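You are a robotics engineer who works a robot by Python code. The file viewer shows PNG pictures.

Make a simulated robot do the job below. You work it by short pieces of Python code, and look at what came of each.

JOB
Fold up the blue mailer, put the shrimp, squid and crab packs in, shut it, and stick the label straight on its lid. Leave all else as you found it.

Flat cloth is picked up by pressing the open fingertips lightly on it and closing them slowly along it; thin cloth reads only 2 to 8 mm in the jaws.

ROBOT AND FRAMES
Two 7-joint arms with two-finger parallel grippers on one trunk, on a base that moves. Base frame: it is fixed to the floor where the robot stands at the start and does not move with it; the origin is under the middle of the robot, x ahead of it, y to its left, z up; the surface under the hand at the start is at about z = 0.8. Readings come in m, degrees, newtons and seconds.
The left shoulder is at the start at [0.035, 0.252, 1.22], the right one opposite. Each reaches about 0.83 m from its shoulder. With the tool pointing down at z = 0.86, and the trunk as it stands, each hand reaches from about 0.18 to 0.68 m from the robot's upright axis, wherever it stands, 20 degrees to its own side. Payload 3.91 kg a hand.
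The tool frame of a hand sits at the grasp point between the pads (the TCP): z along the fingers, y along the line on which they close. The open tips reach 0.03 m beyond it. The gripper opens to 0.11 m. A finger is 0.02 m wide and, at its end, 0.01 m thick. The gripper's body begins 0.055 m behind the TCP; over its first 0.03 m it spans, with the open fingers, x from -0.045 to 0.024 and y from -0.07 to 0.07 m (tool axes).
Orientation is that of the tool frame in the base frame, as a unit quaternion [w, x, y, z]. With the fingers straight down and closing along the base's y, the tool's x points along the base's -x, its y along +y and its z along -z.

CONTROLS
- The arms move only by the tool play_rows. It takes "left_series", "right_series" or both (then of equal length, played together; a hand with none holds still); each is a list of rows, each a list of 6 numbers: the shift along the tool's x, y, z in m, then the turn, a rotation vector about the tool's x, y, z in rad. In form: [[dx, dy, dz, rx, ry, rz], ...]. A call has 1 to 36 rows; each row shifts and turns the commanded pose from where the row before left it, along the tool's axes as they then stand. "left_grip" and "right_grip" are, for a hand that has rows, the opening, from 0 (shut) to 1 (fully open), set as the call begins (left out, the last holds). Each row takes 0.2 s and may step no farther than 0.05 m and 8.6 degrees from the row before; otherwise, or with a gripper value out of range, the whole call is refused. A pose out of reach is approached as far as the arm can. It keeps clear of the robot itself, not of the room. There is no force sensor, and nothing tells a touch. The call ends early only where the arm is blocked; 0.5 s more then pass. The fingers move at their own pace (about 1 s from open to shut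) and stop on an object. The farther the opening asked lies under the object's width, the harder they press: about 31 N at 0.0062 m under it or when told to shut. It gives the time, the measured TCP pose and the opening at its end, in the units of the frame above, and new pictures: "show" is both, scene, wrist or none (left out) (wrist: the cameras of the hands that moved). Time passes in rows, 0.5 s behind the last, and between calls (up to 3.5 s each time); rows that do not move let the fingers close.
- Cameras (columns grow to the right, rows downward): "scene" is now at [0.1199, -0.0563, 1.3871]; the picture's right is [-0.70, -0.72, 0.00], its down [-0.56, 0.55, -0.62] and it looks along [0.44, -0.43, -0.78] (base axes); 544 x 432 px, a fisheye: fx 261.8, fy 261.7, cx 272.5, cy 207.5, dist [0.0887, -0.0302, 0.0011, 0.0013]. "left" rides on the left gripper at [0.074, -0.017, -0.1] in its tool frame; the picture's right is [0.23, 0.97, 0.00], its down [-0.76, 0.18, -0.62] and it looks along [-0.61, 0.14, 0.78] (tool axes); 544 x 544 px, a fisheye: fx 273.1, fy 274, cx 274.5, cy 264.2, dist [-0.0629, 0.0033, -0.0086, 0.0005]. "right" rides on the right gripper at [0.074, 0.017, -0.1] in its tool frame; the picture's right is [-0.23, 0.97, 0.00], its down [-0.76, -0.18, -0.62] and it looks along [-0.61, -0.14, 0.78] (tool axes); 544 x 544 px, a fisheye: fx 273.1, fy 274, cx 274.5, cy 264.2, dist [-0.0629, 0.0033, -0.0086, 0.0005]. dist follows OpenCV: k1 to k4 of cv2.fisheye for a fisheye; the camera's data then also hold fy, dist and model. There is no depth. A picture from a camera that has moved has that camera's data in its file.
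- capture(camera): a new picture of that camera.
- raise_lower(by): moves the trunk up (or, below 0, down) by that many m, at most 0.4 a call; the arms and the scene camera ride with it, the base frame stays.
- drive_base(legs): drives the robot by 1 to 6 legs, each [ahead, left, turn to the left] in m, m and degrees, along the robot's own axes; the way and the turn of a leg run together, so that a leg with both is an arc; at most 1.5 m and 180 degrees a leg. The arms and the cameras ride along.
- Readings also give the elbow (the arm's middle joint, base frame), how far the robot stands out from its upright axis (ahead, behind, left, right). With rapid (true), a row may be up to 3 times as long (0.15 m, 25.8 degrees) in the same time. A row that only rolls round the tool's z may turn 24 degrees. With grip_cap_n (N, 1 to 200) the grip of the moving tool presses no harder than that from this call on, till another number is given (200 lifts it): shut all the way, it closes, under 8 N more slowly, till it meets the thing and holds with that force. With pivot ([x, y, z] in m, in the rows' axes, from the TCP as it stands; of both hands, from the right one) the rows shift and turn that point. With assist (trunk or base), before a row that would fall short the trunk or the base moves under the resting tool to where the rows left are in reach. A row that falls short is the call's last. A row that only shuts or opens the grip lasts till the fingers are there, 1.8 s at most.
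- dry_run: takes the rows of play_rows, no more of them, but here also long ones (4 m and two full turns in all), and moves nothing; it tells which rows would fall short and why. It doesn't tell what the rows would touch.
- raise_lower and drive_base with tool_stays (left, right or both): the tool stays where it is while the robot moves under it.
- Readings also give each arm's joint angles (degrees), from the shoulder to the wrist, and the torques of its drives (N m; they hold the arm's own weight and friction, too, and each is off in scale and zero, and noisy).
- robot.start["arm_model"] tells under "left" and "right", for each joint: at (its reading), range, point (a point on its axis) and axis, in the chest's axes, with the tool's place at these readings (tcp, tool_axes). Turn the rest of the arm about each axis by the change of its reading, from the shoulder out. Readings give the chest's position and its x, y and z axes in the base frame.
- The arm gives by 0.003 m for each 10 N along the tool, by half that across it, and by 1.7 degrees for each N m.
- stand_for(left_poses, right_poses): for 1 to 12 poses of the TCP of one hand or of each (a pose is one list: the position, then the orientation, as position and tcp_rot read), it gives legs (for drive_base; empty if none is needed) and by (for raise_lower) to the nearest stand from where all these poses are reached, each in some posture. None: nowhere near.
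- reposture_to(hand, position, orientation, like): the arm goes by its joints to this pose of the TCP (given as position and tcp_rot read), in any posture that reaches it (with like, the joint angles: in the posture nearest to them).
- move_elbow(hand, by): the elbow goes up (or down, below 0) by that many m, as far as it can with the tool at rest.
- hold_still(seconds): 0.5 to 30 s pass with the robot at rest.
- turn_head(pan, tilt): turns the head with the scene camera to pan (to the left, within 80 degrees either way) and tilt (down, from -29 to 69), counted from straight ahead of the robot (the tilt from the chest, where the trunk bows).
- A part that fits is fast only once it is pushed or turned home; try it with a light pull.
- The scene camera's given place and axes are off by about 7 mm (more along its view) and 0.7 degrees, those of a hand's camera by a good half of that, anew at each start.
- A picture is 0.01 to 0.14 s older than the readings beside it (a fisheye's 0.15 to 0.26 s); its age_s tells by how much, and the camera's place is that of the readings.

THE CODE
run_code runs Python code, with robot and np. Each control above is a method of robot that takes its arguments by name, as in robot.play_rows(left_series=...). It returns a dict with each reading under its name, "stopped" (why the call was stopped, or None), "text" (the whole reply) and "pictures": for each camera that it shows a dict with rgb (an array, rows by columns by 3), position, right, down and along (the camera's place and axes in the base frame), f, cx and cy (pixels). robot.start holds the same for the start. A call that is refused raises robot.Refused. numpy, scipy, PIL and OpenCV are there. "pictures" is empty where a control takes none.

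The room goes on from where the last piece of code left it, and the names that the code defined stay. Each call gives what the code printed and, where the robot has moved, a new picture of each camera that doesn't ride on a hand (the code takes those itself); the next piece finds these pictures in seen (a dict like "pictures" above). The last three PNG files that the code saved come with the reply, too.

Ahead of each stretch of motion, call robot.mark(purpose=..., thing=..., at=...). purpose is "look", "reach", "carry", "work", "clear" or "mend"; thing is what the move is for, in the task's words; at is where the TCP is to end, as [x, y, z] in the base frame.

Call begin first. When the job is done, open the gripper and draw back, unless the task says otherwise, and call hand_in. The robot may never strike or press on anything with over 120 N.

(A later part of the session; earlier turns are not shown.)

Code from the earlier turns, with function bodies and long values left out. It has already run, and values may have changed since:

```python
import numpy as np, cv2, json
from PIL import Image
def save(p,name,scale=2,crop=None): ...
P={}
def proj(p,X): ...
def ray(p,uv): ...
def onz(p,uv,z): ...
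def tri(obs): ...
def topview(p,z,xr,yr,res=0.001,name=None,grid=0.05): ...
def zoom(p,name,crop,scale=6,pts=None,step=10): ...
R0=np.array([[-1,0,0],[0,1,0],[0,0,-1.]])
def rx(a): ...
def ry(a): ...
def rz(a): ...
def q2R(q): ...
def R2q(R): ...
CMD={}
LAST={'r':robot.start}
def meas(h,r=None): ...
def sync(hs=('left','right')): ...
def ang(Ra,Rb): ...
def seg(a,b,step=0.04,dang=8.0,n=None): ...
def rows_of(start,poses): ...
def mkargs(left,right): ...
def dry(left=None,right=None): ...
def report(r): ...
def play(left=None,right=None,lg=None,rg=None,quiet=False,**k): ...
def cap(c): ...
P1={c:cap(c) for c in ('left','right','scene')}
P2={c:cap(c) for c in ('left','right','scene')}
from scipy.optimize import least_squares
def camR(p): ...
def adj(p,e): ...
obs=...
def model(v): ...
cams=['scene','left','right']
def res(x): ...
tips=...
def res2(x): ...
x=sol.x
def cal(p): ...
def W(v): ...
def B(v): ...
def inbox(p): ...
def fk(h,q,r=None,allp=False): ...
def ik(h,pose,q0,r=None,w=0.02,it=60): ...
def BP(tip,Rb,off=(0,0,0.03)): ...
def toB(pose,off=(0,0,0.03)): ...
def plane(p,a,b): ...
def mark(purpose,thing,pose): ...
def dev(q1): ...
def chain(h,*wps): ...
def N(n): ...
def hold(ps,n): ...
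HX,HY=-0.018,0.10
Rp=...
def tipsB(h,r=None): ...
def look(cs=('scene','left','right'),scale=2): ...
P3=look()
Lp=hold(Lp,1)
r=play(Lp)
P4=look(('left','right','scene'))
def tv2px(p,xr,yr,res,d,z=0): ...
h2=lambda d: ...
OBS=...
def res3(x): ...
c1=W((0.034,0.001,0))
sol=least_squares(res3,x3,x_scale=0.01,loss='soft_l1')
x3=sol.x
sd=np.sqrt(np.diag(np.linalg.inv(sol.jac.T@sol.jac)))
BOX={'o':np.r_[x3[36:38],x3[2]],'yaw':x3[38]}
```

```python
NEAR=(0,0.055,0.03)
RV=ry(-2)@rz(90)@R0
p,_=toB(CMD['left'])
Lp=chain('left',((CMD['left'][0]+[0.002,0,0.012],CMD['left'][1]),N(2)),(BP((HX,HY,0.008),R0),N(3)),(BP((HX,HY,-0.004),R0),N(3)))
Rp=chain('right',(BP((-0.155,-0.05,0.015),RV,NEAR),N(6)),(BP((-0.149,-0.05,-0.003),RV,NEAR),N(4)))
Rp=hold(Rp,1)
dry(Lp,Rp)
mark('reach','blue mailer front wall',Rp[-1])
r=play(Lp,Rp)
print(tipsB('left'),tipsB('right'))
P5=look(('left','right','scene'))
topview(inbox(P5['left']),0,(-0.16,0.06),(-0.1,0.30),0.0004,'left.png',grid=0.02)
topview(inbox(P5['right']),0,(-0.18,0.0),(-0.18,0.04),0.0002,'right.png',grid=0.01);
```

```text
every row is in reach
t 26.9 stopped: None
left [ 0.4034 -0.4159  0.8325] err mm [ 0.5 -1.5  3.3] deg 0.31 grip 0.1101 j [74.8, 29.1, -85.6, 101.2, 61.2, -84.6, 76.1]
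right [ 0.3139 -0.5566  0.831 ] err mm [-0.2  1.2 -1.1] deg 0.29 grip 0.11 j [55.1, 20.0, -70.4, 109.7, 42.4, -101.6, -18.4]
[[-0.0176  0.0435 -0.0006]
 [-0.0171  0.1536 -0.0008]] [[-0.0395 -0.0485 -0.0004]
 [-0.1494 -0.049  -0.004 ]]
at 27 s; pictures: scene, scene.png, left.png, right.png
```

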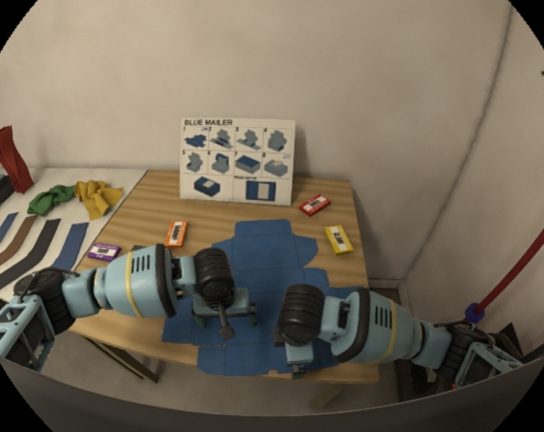

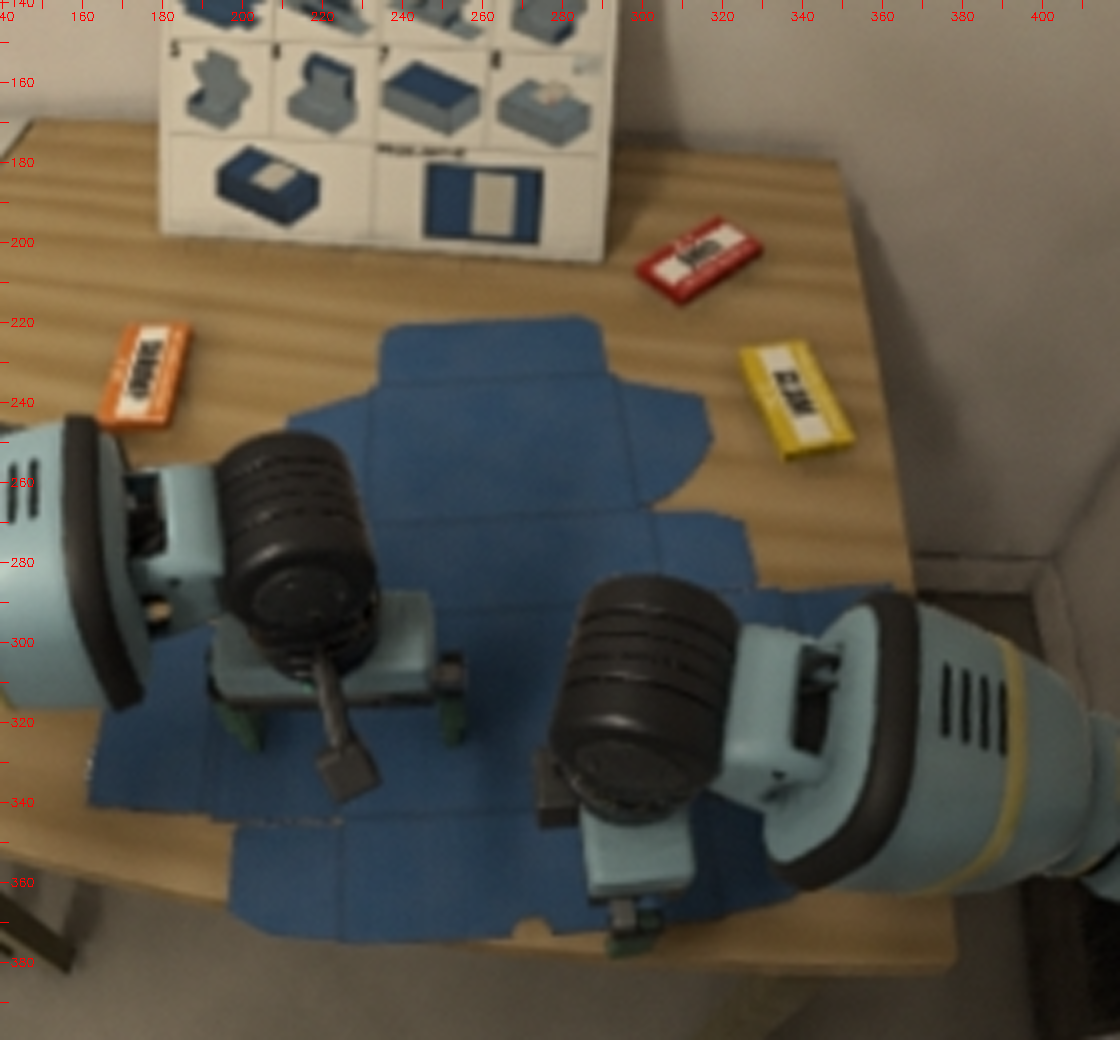

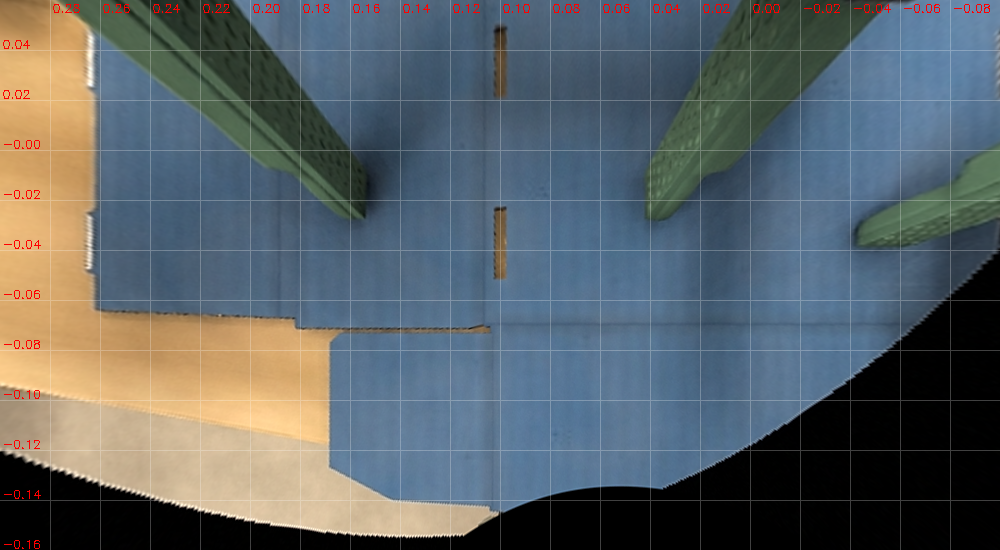

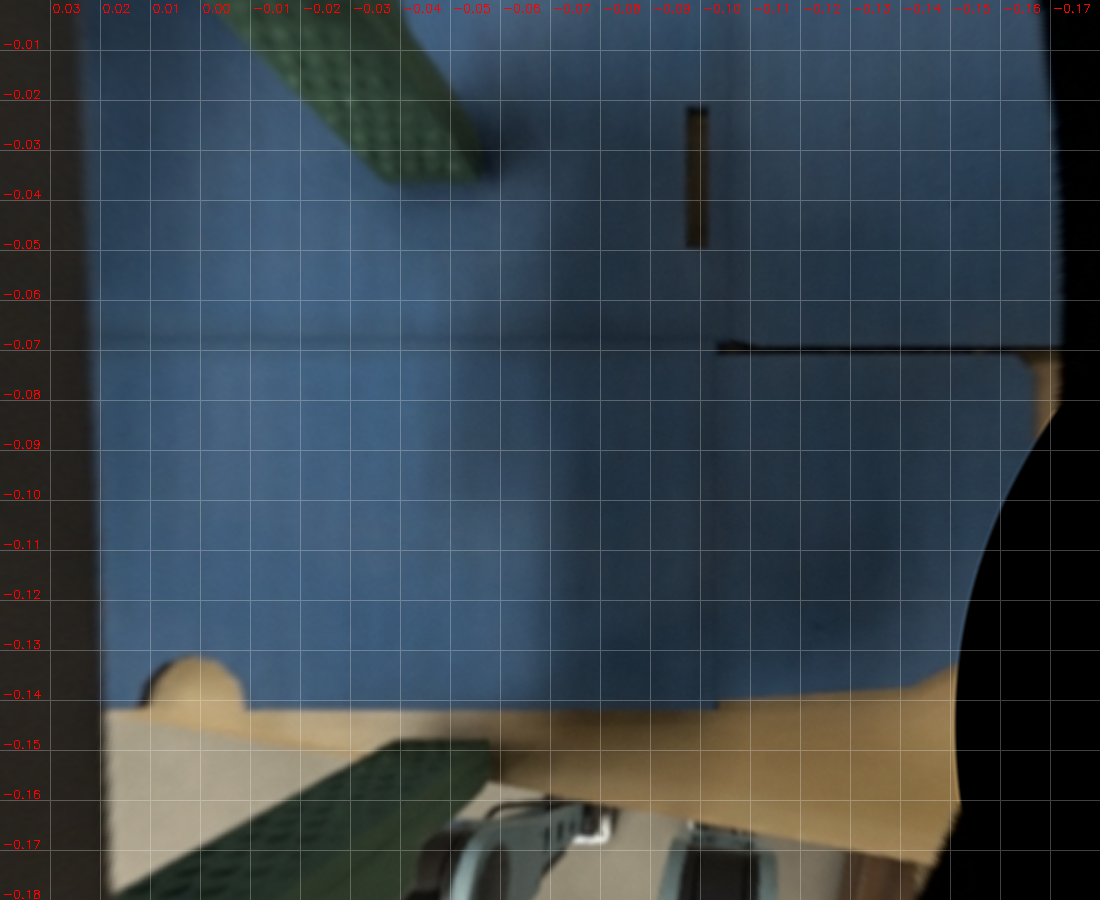

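```python
RV=ry(-3)@rz(90)@R0
def fw(th,d):
    t=np.radians(th);v=np.array([-(0.074-d),-0.001])
    return (-0.069+v[0]*np.cos(t)+v[1]*np.sin(t),-0.05,-0.0012-v[0]*np.sin(t)+v[1]*np.cos(t))
Rp=chain('right',(BP((-0.1405,-0.05,-0.004),RV,NEAR),N(3)))
Rp=hold(Rp,1)
for th in (2,7,14,22,31,40,49,58,67,76,85,94,102,108,112):
    Rp.append(BP(fw(th,0.0025),RV,NEAR))
print(np.array([toB(p,NEAR)[0] for p in Rp]))
dry(None,Rp)
mark('work','blue mailer front wall',Rp[-1])
r=play(None,Rp)
print(tipsB('left'),tipsB('right'))
P6=look()
```

```text
[[-0.1462 -0.05   -0.0033]
 [-0.1433 -0.05   -0.0037]
 [-0.1405 -0.05   -0.004 ]
 [-0.1405 -0.05   -0.004 ]
 [-0.1405 -0.05    0.0003]
 [-0.1401 -0.05    0.0065]
 [-0.1386 -0.05    0.0151]
 [-0.1357 -0.05    0.0247]
 [-0.1308 -0.05    0.0348]
 [-0.1244 -0.05    0.044 ]
 [-0.1167 -0.05    0.0521]
 [-0.1077 -0.05    0.0589]
 [-0.0979 -0.05    0.0642]
 [-0.0873 -0.05    0.0679]
 [-0.0762 -0.05    0.0699]
 [-0.065  -0.05    0.0702]
 [-0.0551 -0.05    0.0689]
 [-0.0479 -0.05    0.0671]
 [-0.0431 -0.05    0.0655]]
every row is in reach
t 31.1 stopped: None
left [ 0.4042 -0.4158  0.8326] err mm [ 1.3 -1.4  3.4] deg 0.24 grip 0.1102 j [74.9, 29.1, -85.5, 101.3, 61.1, -84.6, 76.4]
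right [ 0.4197 -0.5653  0.9019] err mm [0.6 0.9 0.4] deg 0.23 grip 0.11 j [72.4, 16.2, -69.6, 95.0, 55.5, -100.0, -24.5]
[[-0.0164  0.0436 -0.0006]
 [-0.0165  0.1538 -0.0006]] [[ 0.0672 -0.0492  0.0715]
 [-0.0427 -0.0491  0.0659]]
at 31 s; pictures: scene, scene.png, left.png, right.png
```

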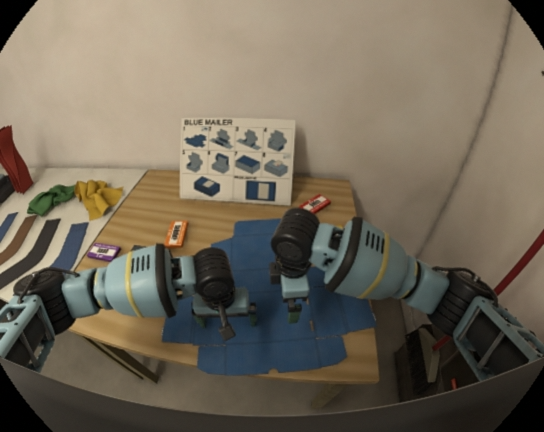

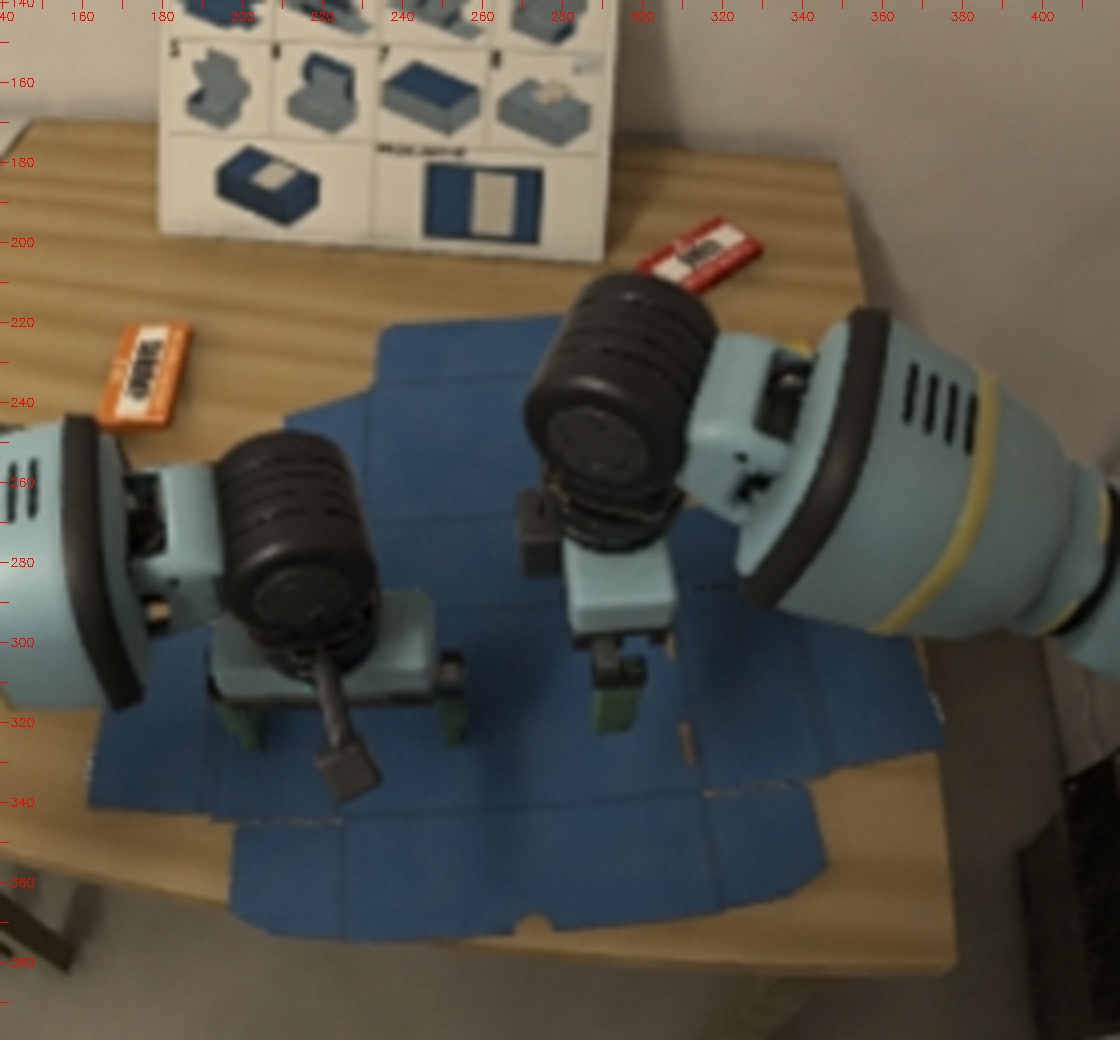

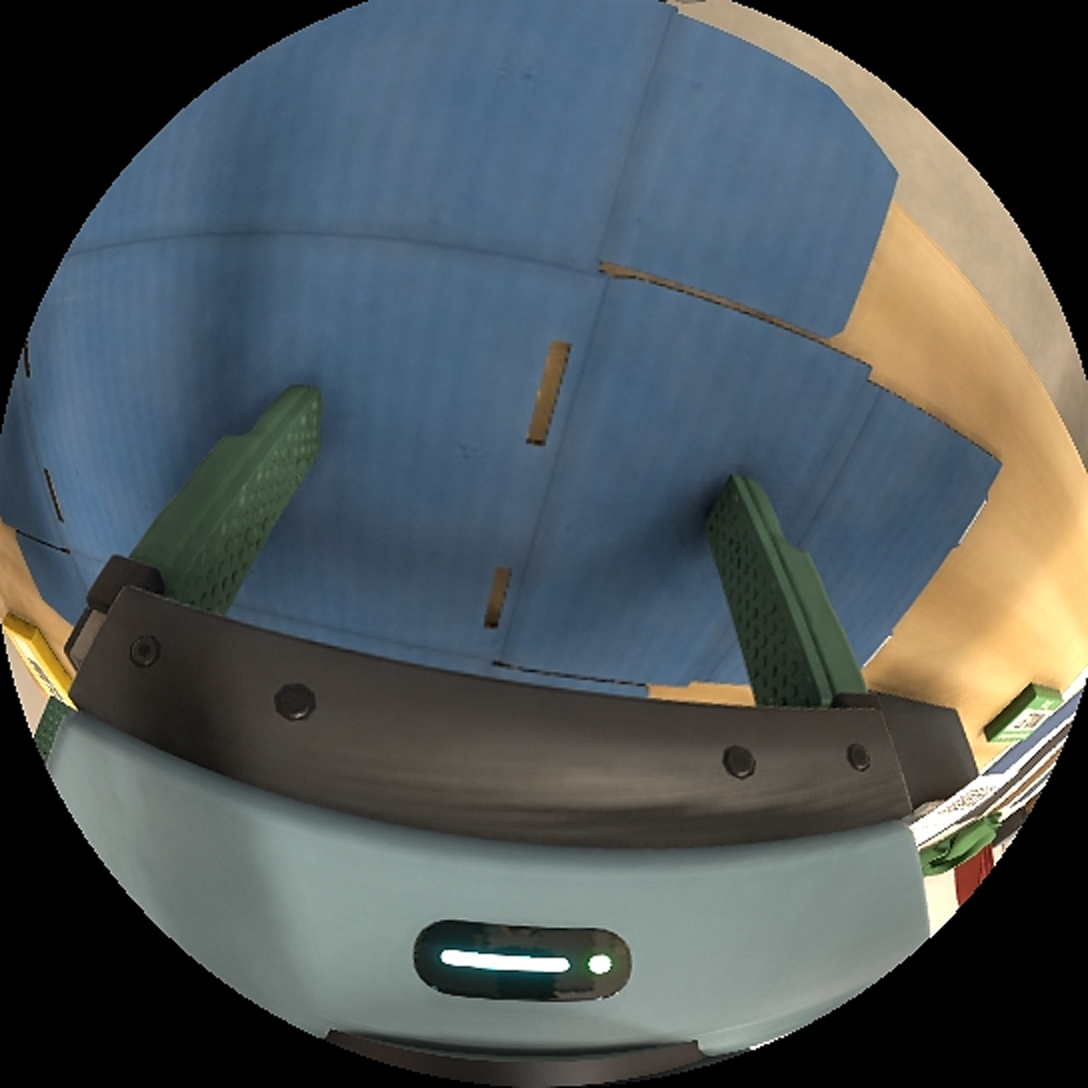

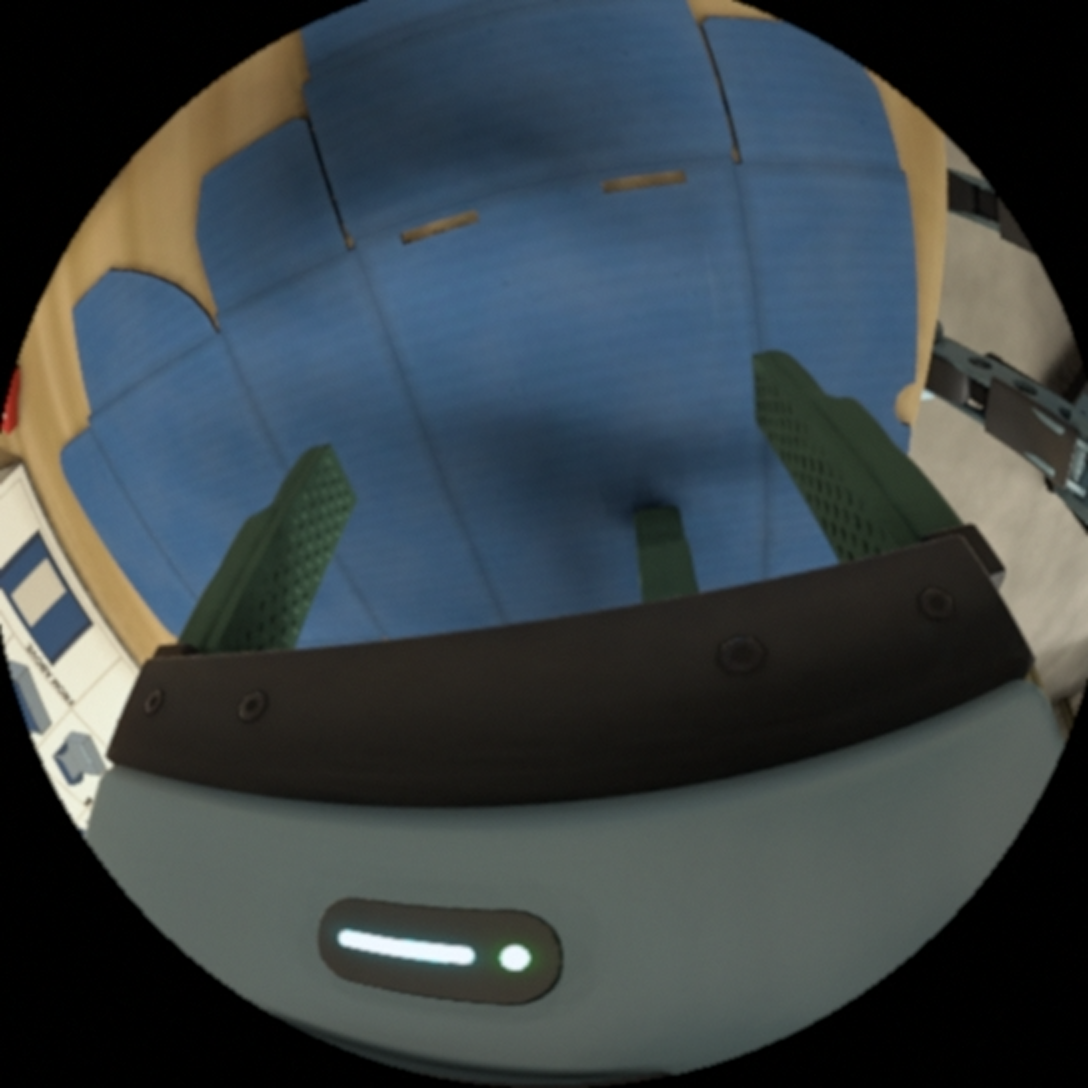

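```python
a=topview(inbox(P5['left']),0,(-0.16,0.06),(-0.12,0.30),0.0004,grid=0.02)
b=topview(inbox(P6['left']),0,(-0.16,0.06),(-0.12,0.30),0.0004,grid=0.02)
Image.fromarray(np.vstack([a,b])).save('a.png')
topview(inbox(P6['right']),0,(-0.18,0.36),(-0.2,0.1),0.0005,'b.png',grid=0.02);
a=topview(inbox(P5['scene']),0,(-0.18,0.1),(-0.3,0.30),0.0006,grid=0.02)
b=topview(inbox(P6['scene']),0,(-0.18,0.1),(-0.3,0.30),0.0006,grid=0.02)
Image.fromarray(np.vstack([a,b])).save('c.png')
```

```text
at 31 s; pictures: a.png, b.png, c.png
```

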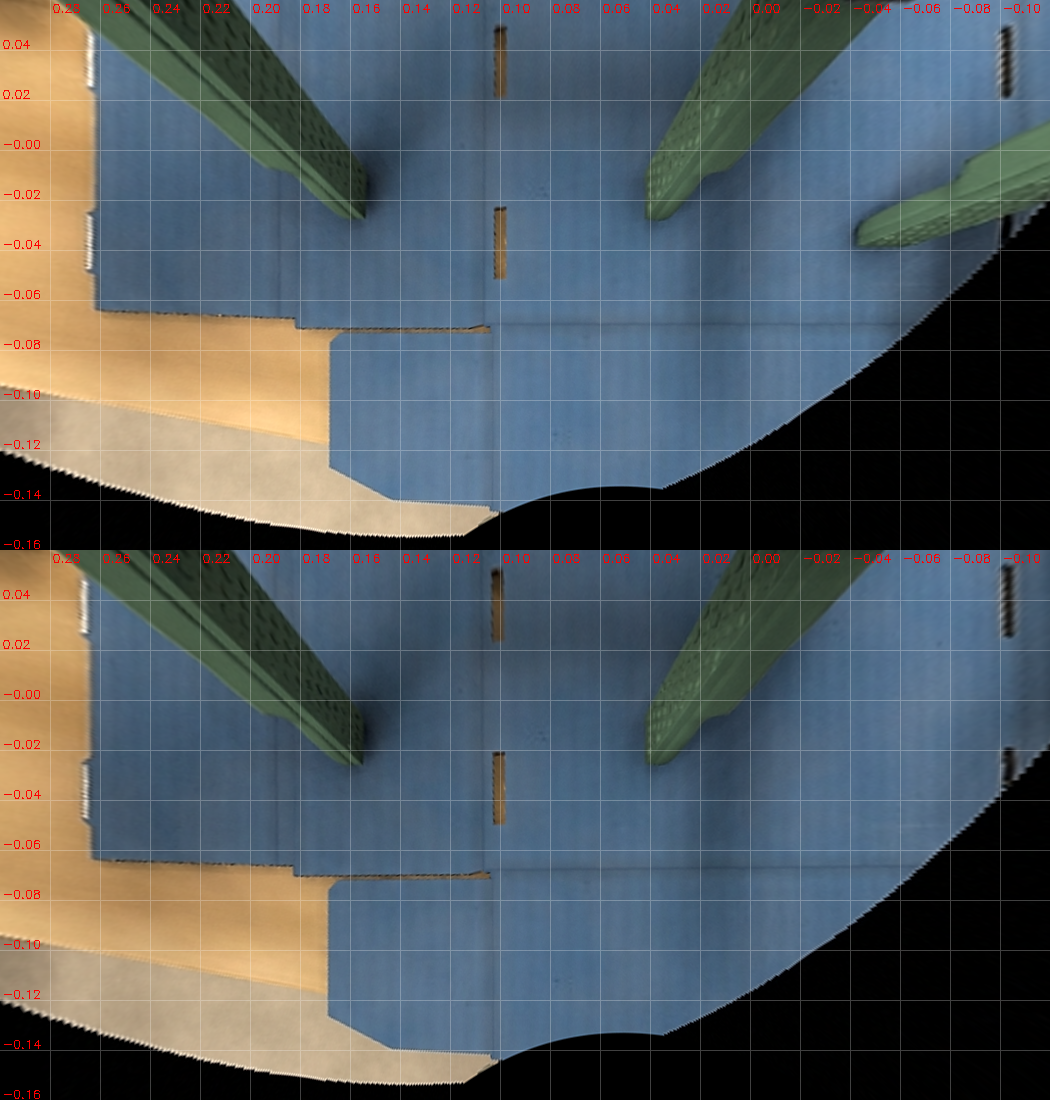

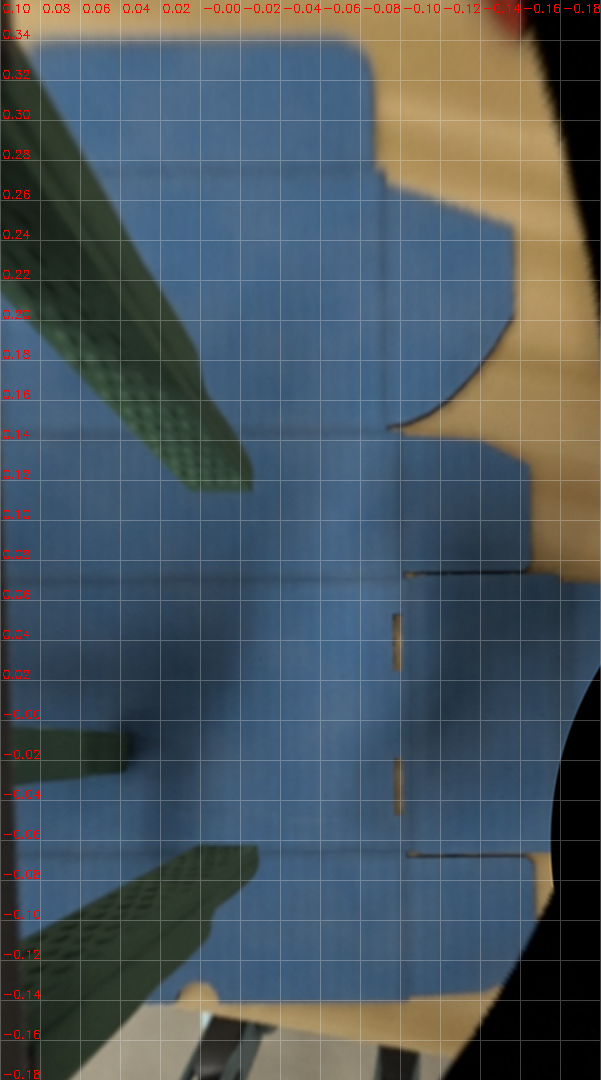

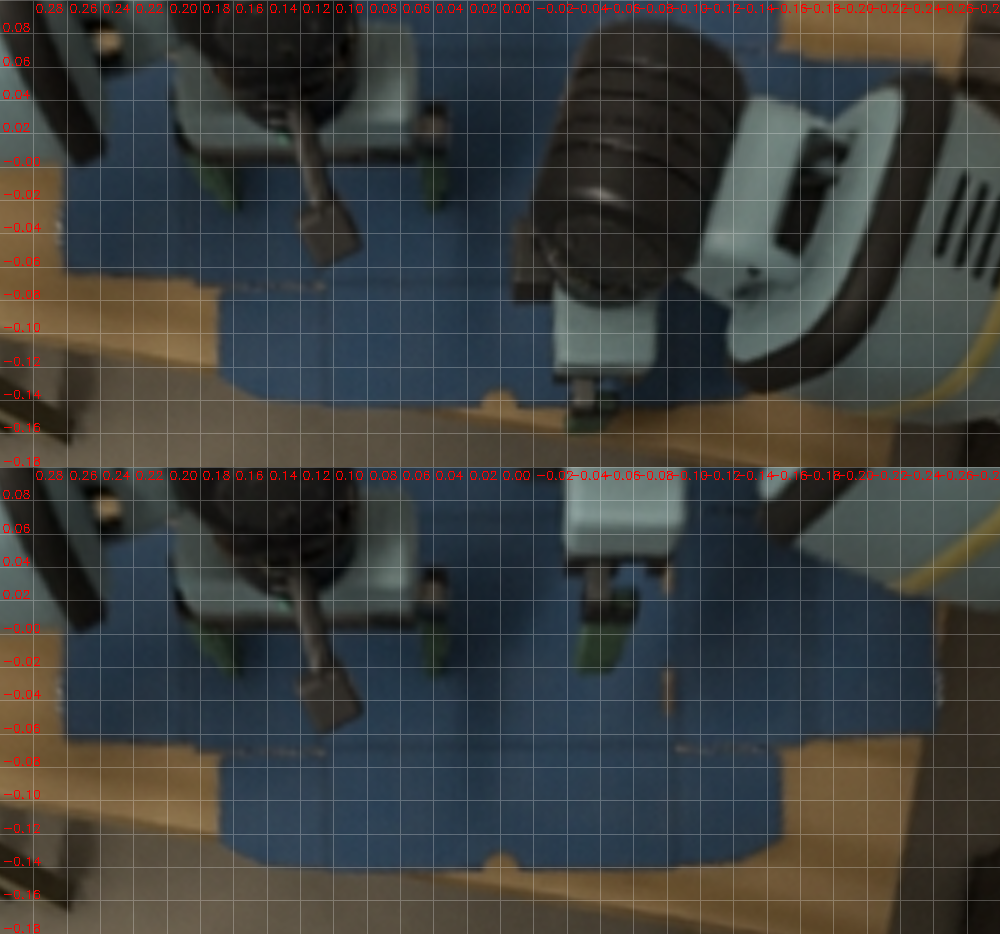

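```python
for nm,Pk in (('start',P),('P1',P1),('P2',P2),('P3',P3),('P4',P4),('P5',P5),('P6',P6)):
    rd=Pk['left']['rd']
    for h in ('left','right'):
        p,T,pts,axs=fk(h,rd[h+'_joint angles'],rd,True)
        print(nm,h,rd[h+'_joint torques'],rd[h+'_tcp_rot'],'ax5',axs[4].round(2),'ax6',axs[5].round(2), 'fk-meas',((p-meas(h,rd)[0])*1000).round(1))
```

```text
start left [20.22, -2.28, 6.74, 0.65, 0.03, 0.08, -0.11] [0.0, 0.0, 1.0, 0.0] ax5 [-0.35  0.93 -0.09] ax6 [-0.94 -0.35  0.  ] fk-meas [-0.8 -0.1  0. ]
start right [7.61, 9.09, 7.25, 0.19, -0.14, 0.11, -0.12] [0.0, 0.0, 1.0, -0.001] ax5 [ 0.77  0.61 -0.19] ax6 [ 0.62 -0.79 -0.  ] fk-meas [0.2 0.6 0. ]
P1 left [17.0, 0.86, 7.25, 0.0, -0.06, 0.12, -0.1] [0.0, 0.707, 0.707, 0.001] ax5 [-0.47  0.88 -0.04] ax6 [-0.88 -0.47 -0.  ] fk-meas [ 0.7 -0.1 -0.4]
P1 right [20.08, 0.62, 7.6, -3.91, -0.04, 0.04, -0.17] [0.0, 0.709, -0.706, -0.004] ax5 [ 0.45  0.77 -0.46] ax6 [ 0.86 -0.51 -0.01] fk-meas [ 0.9 -0.1 -0.8]
P2 left [16.66, 0.0, 6.95, 0.14, 0.01, 0.1, -0.1] [0.001, 0.756, 0.654, 0.002] ax5 [-0.34  0.94 -0.04] ax6 [-0.94 -0.34 -0.  ] fk-meas [ 1.6 -0.4 -0.8]
P2 right [19.66, 0.76, 7.63, -3.81, -0.17, 0.14, -0.15] [0.0, -0.654, 0.756, 0.004] ax5 [ 0.55  0.69 -0.46] ax6 [ 0.78 -0.63 -0.01] fk-meas [ 1.5 -0.6  0.3]
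P3 left [13.34, -0.35, 3.72, 0.81, -0.08, 0.72, -0.05] [0.0, 0.074, 0.997, -0.001] ax5 [-0.27  0.96  0.12] ax6 [-0.96 -0.27  0.  ] fk-meas [ 0.1 -0.5  0. ]
P3 right [11.26, -1.87, 4.81, 4.57, -0.6, 0.34, -0.12] [0.141, -0.636, 0.741, -0.162] ax5 [0.03 0.92 0.4 ] ax6 [ 0.88 -0.21  0.42] fk-meas [ 0.  -0.5  0.8]
P4 left [9.96, 0.21, 2.73, 1.82, 0.93, 0.01, -0.14] [0.003, 0.073, 0.997, 0.0] ax5 [-0.1   0.99  0.08] ax6 [-1.   -0.09 -0.01] fk-meas [ 0.7 -0.9 -1.6]
P4 right [10.67, -2.31, 5.02, 4.83, -0.74, 0.23, -0.13] [0.142, -0.636, 0.741, -0.162] ax5 [0.03 0.92 0.4 ] ax6 [ 0.88 -0.21  0.42] fk-meas [ 0.1 -1.   0.2]
P5 left [13.25, -0.04, 3.47, 0.83, -0.2, 0.48, -0.07] [0.001, 0.042, 0.999, -0.001] ax5 [-0.16  0.98  0.09] ax6 [-0.99 -0.16 -0.  ] fk-meas [-1.5 -0.  -0. ]
P5 right [15.82, -1.89, 6.31, 4.69, -0.23, 0.38, -0.16] [0.011, -0.68, 0.733, -0.012] ax5 [0.37 0.9  0.21] ax6 [ 0.92 -0.39  0.03] fk-meas [-1.2 -1.8  0.6]
P6 left [12.57, -0.29, 3.4, 0.86, 0.03, 0.36, -0.21] [0.002, 0.039, 0.999, 0.0] ax5 [-0.16  0.98  0.09] ax6 [-0.99 -0.16 -0.  ] fk-meas [-1.5 -0.8  0.2]
P6 right [19.72, -1.74, 7.41, 2.73, -0.38, 0.31, -0.17] [0.016, -0.678, 0.735, -0.02] ax5 [0.47 0.86 0.19] ax6 [ 0.87 -0.49  0.05] fk-meas [-1.5 -0.9  0. ]
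at 31 s; pictures: none, as the robot has not moved
```

```python
RV=ry(-2.2)@rz(90)@R0
def fw(th,d):
    t=np.radians(th);v=np.array([-(0.074-d),-0.001])
    return (-0.0665+v[0]*np.cos(t)+v[1]*np.sin(t),-0.047,-0.0012-v[0]*np.sin(t)+v[1]*np.cos(t))
Rp=chain('right',(BP((-0.13,-0.047,0.03),RV,NEAR),N(4)),(BP((-0.147,-0.047,0.006),RV,NEAR),N(2)),(BP((-0.146,-0.047,-0.0042),RV,NEAR),N(2)),(BP((-0.1385,-0.047,-0.0042),RV,NEAR),N(3)),(BP((-0.1368,-0.047,-0.001),RV,NEAR),N(1)))
for th,d in ((4,4.8),(9,5.6),(15,6.3),(22,7),(30,7.5),(39,8),(48,8.3),(56,8.5)):
    Rp.append(BP(fw(th,d/1000),RV,NEAR))
Lp=chain('left',(BP((HX+0.001,HY-0.001,-0.008),R0),N(3)))
dry(Lp,Rp)
mark('mend','blue mailer front wall',Rp[-1])
r=play(Lp,Rp)
print(tipsB('left'),tipsB('right'),r['left_joint torques'],r['right_joint torques'])
P7=look()
```

```text
every row is in reach
t 35.6 stopped: None
left [ 0.4075 -0.4173  0.8331] err mm [ 3.7 -1.8  7.9] deg 0.87 grip 0.1102 j [74.8, 28.8, -85.3, 100.7, 60.8, -84.5, 76.7]
right [ 0.355  -0.5598  0.8879] err mm [-4.2 -1.4  0. ] deg 1.02 grip 0.11 j [67.1, 18.8, -71.2, 106.4, 54.1, -103.0, -17.2]
[[-0.0122  0.0424 -0.0001]
 [-0.0135  0.1526 -0.0001]] [[ 0.0015 -0.0485  0.0559]
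 [-0.1085 -0.0493  0.0534]] [8.9, -1.24, 0.77, 1.88, 0.82, 0.44, -0.48] [20.32, -2.34, 8.34, 1.31, -2.77, 1.91, 0.1]
at 36 s; pictures: scene, scene.png, left.png, right.png
```

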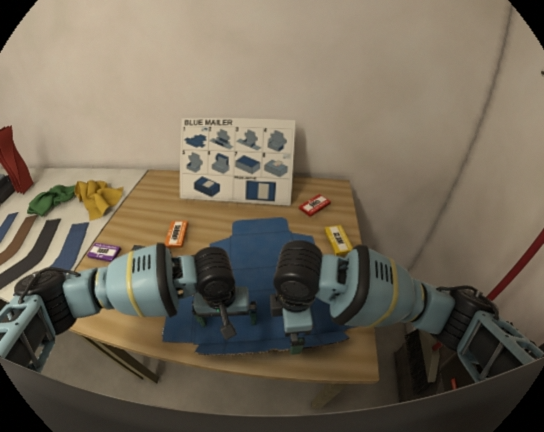

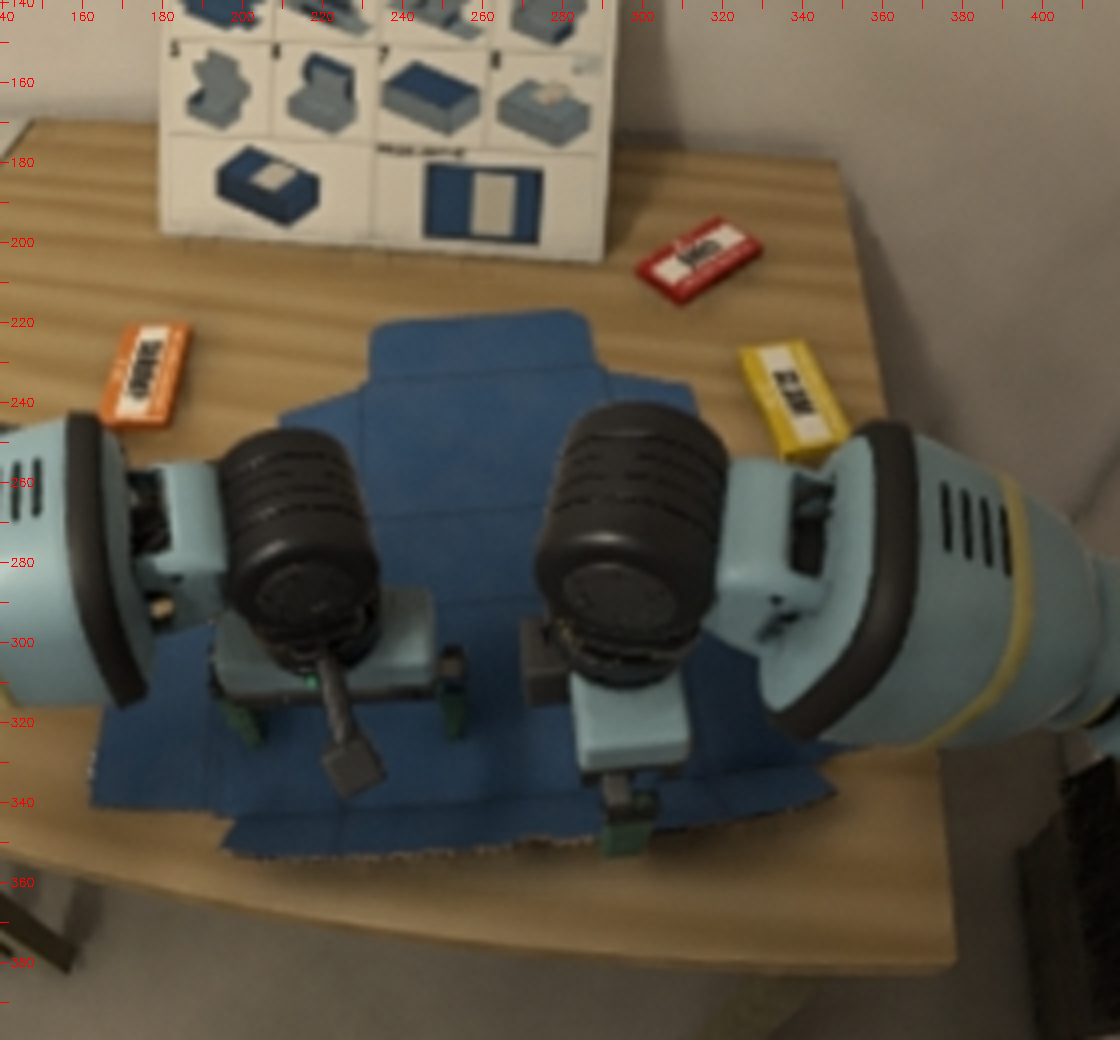

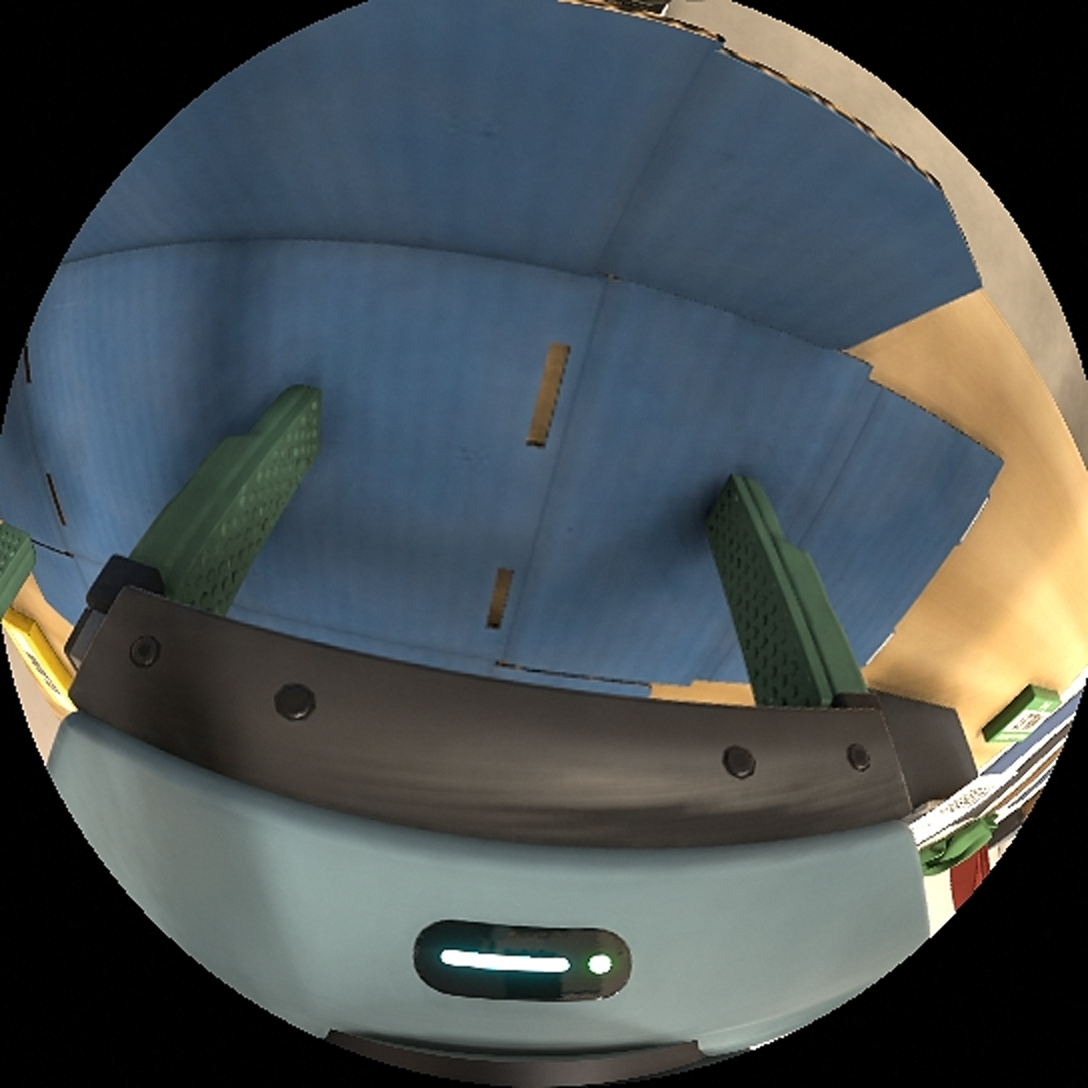

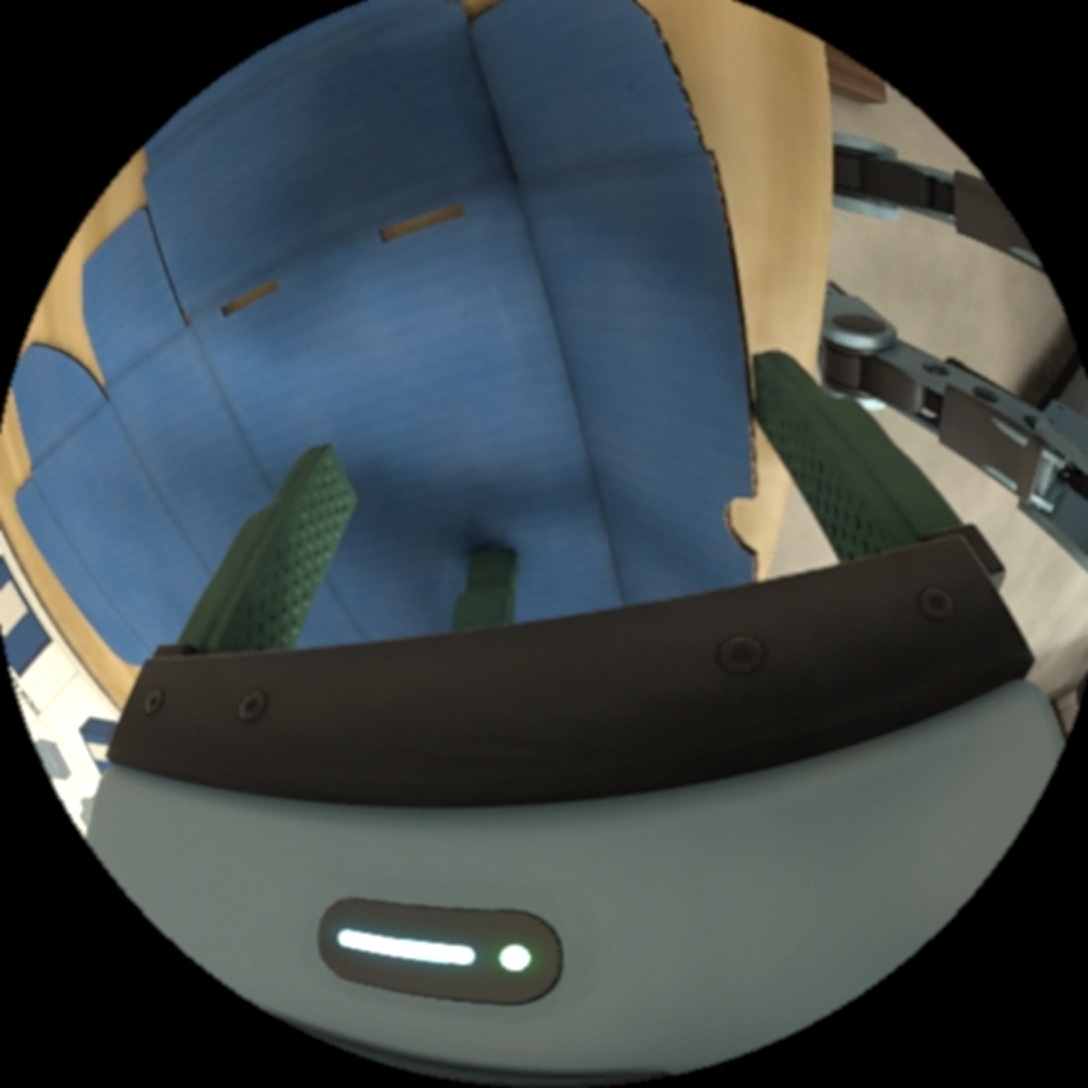

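```python
from scipy import ndimage as ndi
SL={'sbL':(0.0361,0.1009),'sfL':(-0.0361,0.1009),'sbR':(0.0361,-0.1009),'sfR':(-0.0361,-0.1009)}
def slots(p,names,win=0.03,verbose=True):
    q=inbox(p);out={}
    for n in names:
        X,Y=SL[n];res=0.0003
        im=topview(q,0,(X-win,X+win),(Y-win*0.7,Y+win*0.7),res,grid=0).astype(float)
        s=(im[...,2]-im[...,0])/(im.sum(2)+20)
        m=s<0.5*np.median(s)
        lab,k=ndi.label(m);best=None
        for i in range(1,k+1):
            rr,cc=np.nonzero(lab==i);ln=(rr.max()-rr.min())*res;wd=len(rr)*res*res/max(ln,1e-4)
            if 0.022<ln<0.034 and 0.002<wd<0.009: best=(X+win-(rr.max()+rr.min())/2*res,Y+win*0.7-cc.mean()*res,ln,wd)
        if best: out[n]=best
    if verbose: print(p['cam'],{k:np.round(v,4).tolist() for k,v in out.items()})
    return out
def fitbox(ds,update=True):
    A=np.array([SL[k] for d in ds for k in d]);Bm=np.array([d[k][:2] for d in ds for k in d])
    a=A-A.mean(0);b=Bm-Bm.mean(0);th=np.degrees(np.arctan2((a[:,0]*b[:,1]-a[:,1]*b[:,0]).sum(),(a*b).sum()))
    t=Bm.mean(0)-rz(th)[:2,:2]@A.mean(0)
    print('shift',t.round(4),'turn',round(th,2),'res',np.abs(A@rz(th)[:2,:2].T+t-Bm).max().round(4))
    if update: BOX['o']=W((t[0],t[1],0));BOX['yaw']+=th
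fitbox([slots(P7['left'],SL),slots(P7['right'],SL)])
print(BOX,tipsB('left'),tipsB('right'),toB(CMD['right'],NEAR)[0])
def wallpts(th,X0=-0.0695,L=0.0737,ys=(-0.104,-0.06,-0.011,0.011,0.06,0.104)):
    return [W((X0+np.sign(X0)*L*np.cos(np.radians(th)),y,-0.001+L*np.sin(np.radians(th)))) for y in ys]
zoom(cal(P7['right']),'right.png',(200,0,460,330),3,pts=wallpts(45)+wallpts(50)+wallpts(55)+wallpts(0,L=0));
zoom(cal(P7['left']),'left.png',(200,0,544,200),3,pts=wallpts(45)+wallpts(50)+wallpts(55)+wallpts(0,L=0));
```

```text
left {'sbL': [0.0391, 0.1009, 0.0294, 0.0053], 'sfL': [-0.033, 0.0988, 0.0291, 0.0055], 'sbR': [0.0458, -0.0998, 0.0279, 0.0067]}
right {'sbR': [0.0458, -0.0993, 0.0285, 0.0056], 'sfR': [-0.0264, -0.1016, 0.0291, 0.0058]}
shift [ 0.0064 -0.0003] turn 1.9 res 0.0008
{'o': array([ 0.4193, -0.5163,  0.8032]), 'yaw': np.float64(-2.659278153171977)} [[-0.0172  0.0433 -0.0001]
 [-0.0149  0.1535 -0.0001]] [[-0.0065 -0.048   0.0559]
 [-0.1165 -0.0452  0.0534]] [-0.1119 -0.043   0.0525]
at 36 s; pictures: right.png, left.png
```

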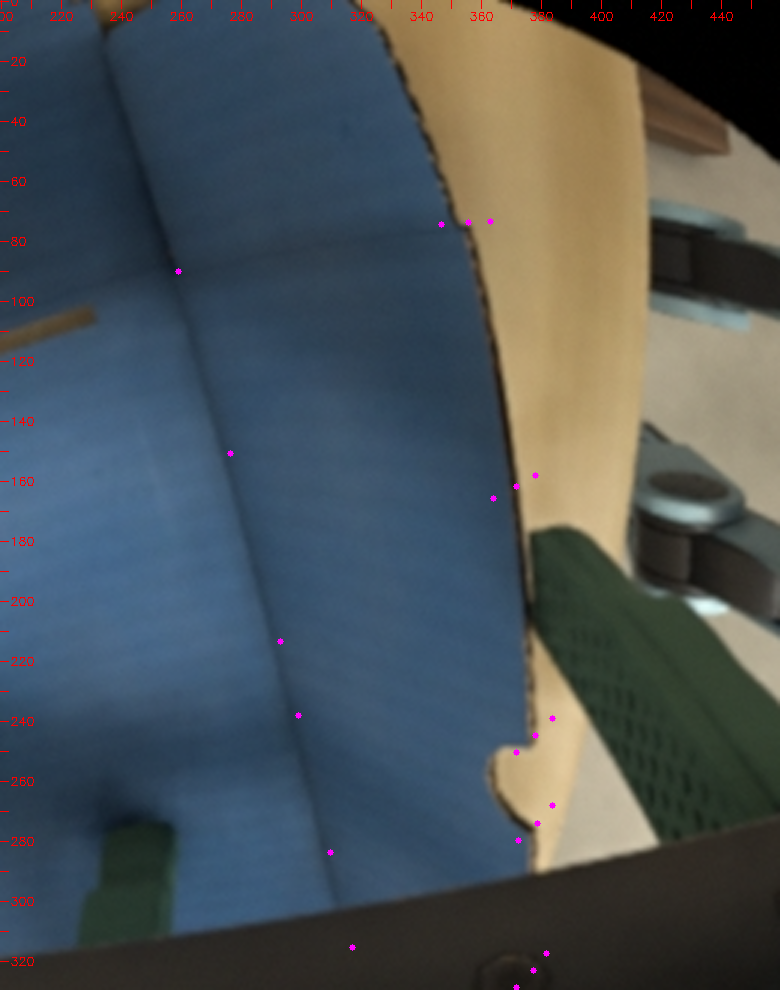

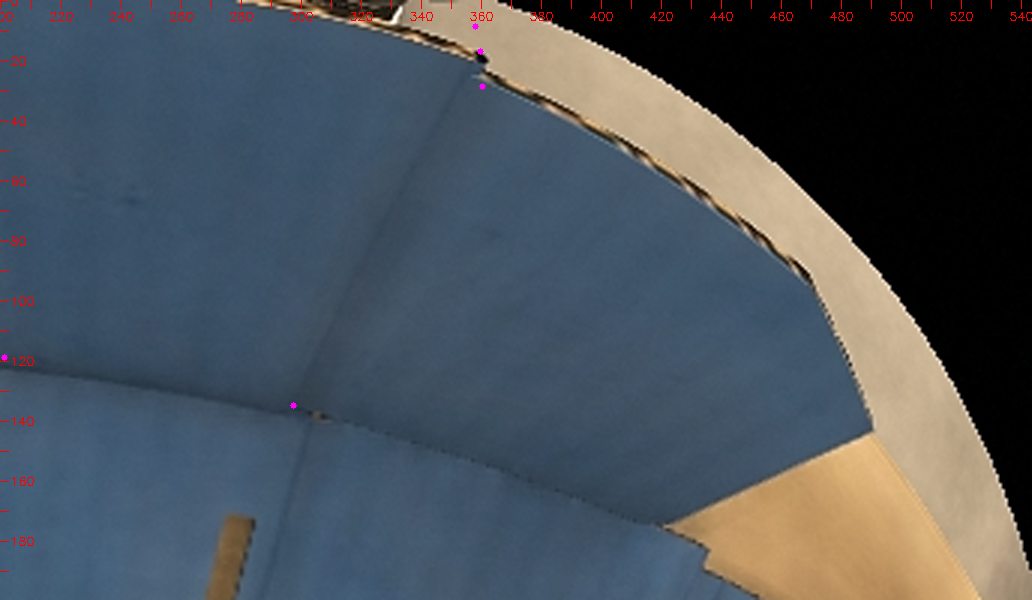

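```python
Rb=toB(CMD['right'])[1]
def arcF(th,Rr): return (-0.0695-Rr*np.cos(np.radians(th)),-0.044,-0.001+Rr*np.sin(np.radians(th)))
Rp=[BP(arcF(th,rr),Rb,NEAR) for th,rr in ((58,.068),(66,.068),(75,.068),(84,.0682),(93,.0684),(101,.0685),(108,.0685),(113,.0685))]
mark('work','blue mailer front wall',Rp[-1])
r=play(None,Rp)
print(tipsB('left'),tipsB('right'),r['left_joint torques'],r['right_joint torques'])
P8=look()
zoom(cal(P8['right']),'right.png',(200,0,500,330),3,pts=sum([wallpts(t) for t in (90,100,110,120)],[])+wallpts(0,L=0));
```

```text
t 37.6 stopped: None
left [ 0.4075 -0.4173  0.8331] err mm [ 3.7 -1.8  7.9] deg 0.87 grip 0.1102 j [74.9, 28.8, -85.3, 100.7, 60.8, -84.6, 76.7]
right [ 0.428  -0.5621  0.8982] err mm [-0.2  0.5  0.8] deg 0.14 grip 0.11 j [72.3, 14.6, -69.0, 91.5, 55.3, -99.7, -26.4]
[[-0.0172  0.0433 -0.0001]
 [-0.0149  0.1535 -0.0001]] [[ 0.0669 -0.0473  0.067 ]
 [-0.043  -0.0435  0.063 ]] [8.62, -0.86, 1.06, 1.32, 0.52, 0.51, -0.52] [21.95, -2.65, 7.65, 2.72, -1.02, 0.88, -0.08]
at 38 s; pictures: scene, scene.png, left.png, right.png
```

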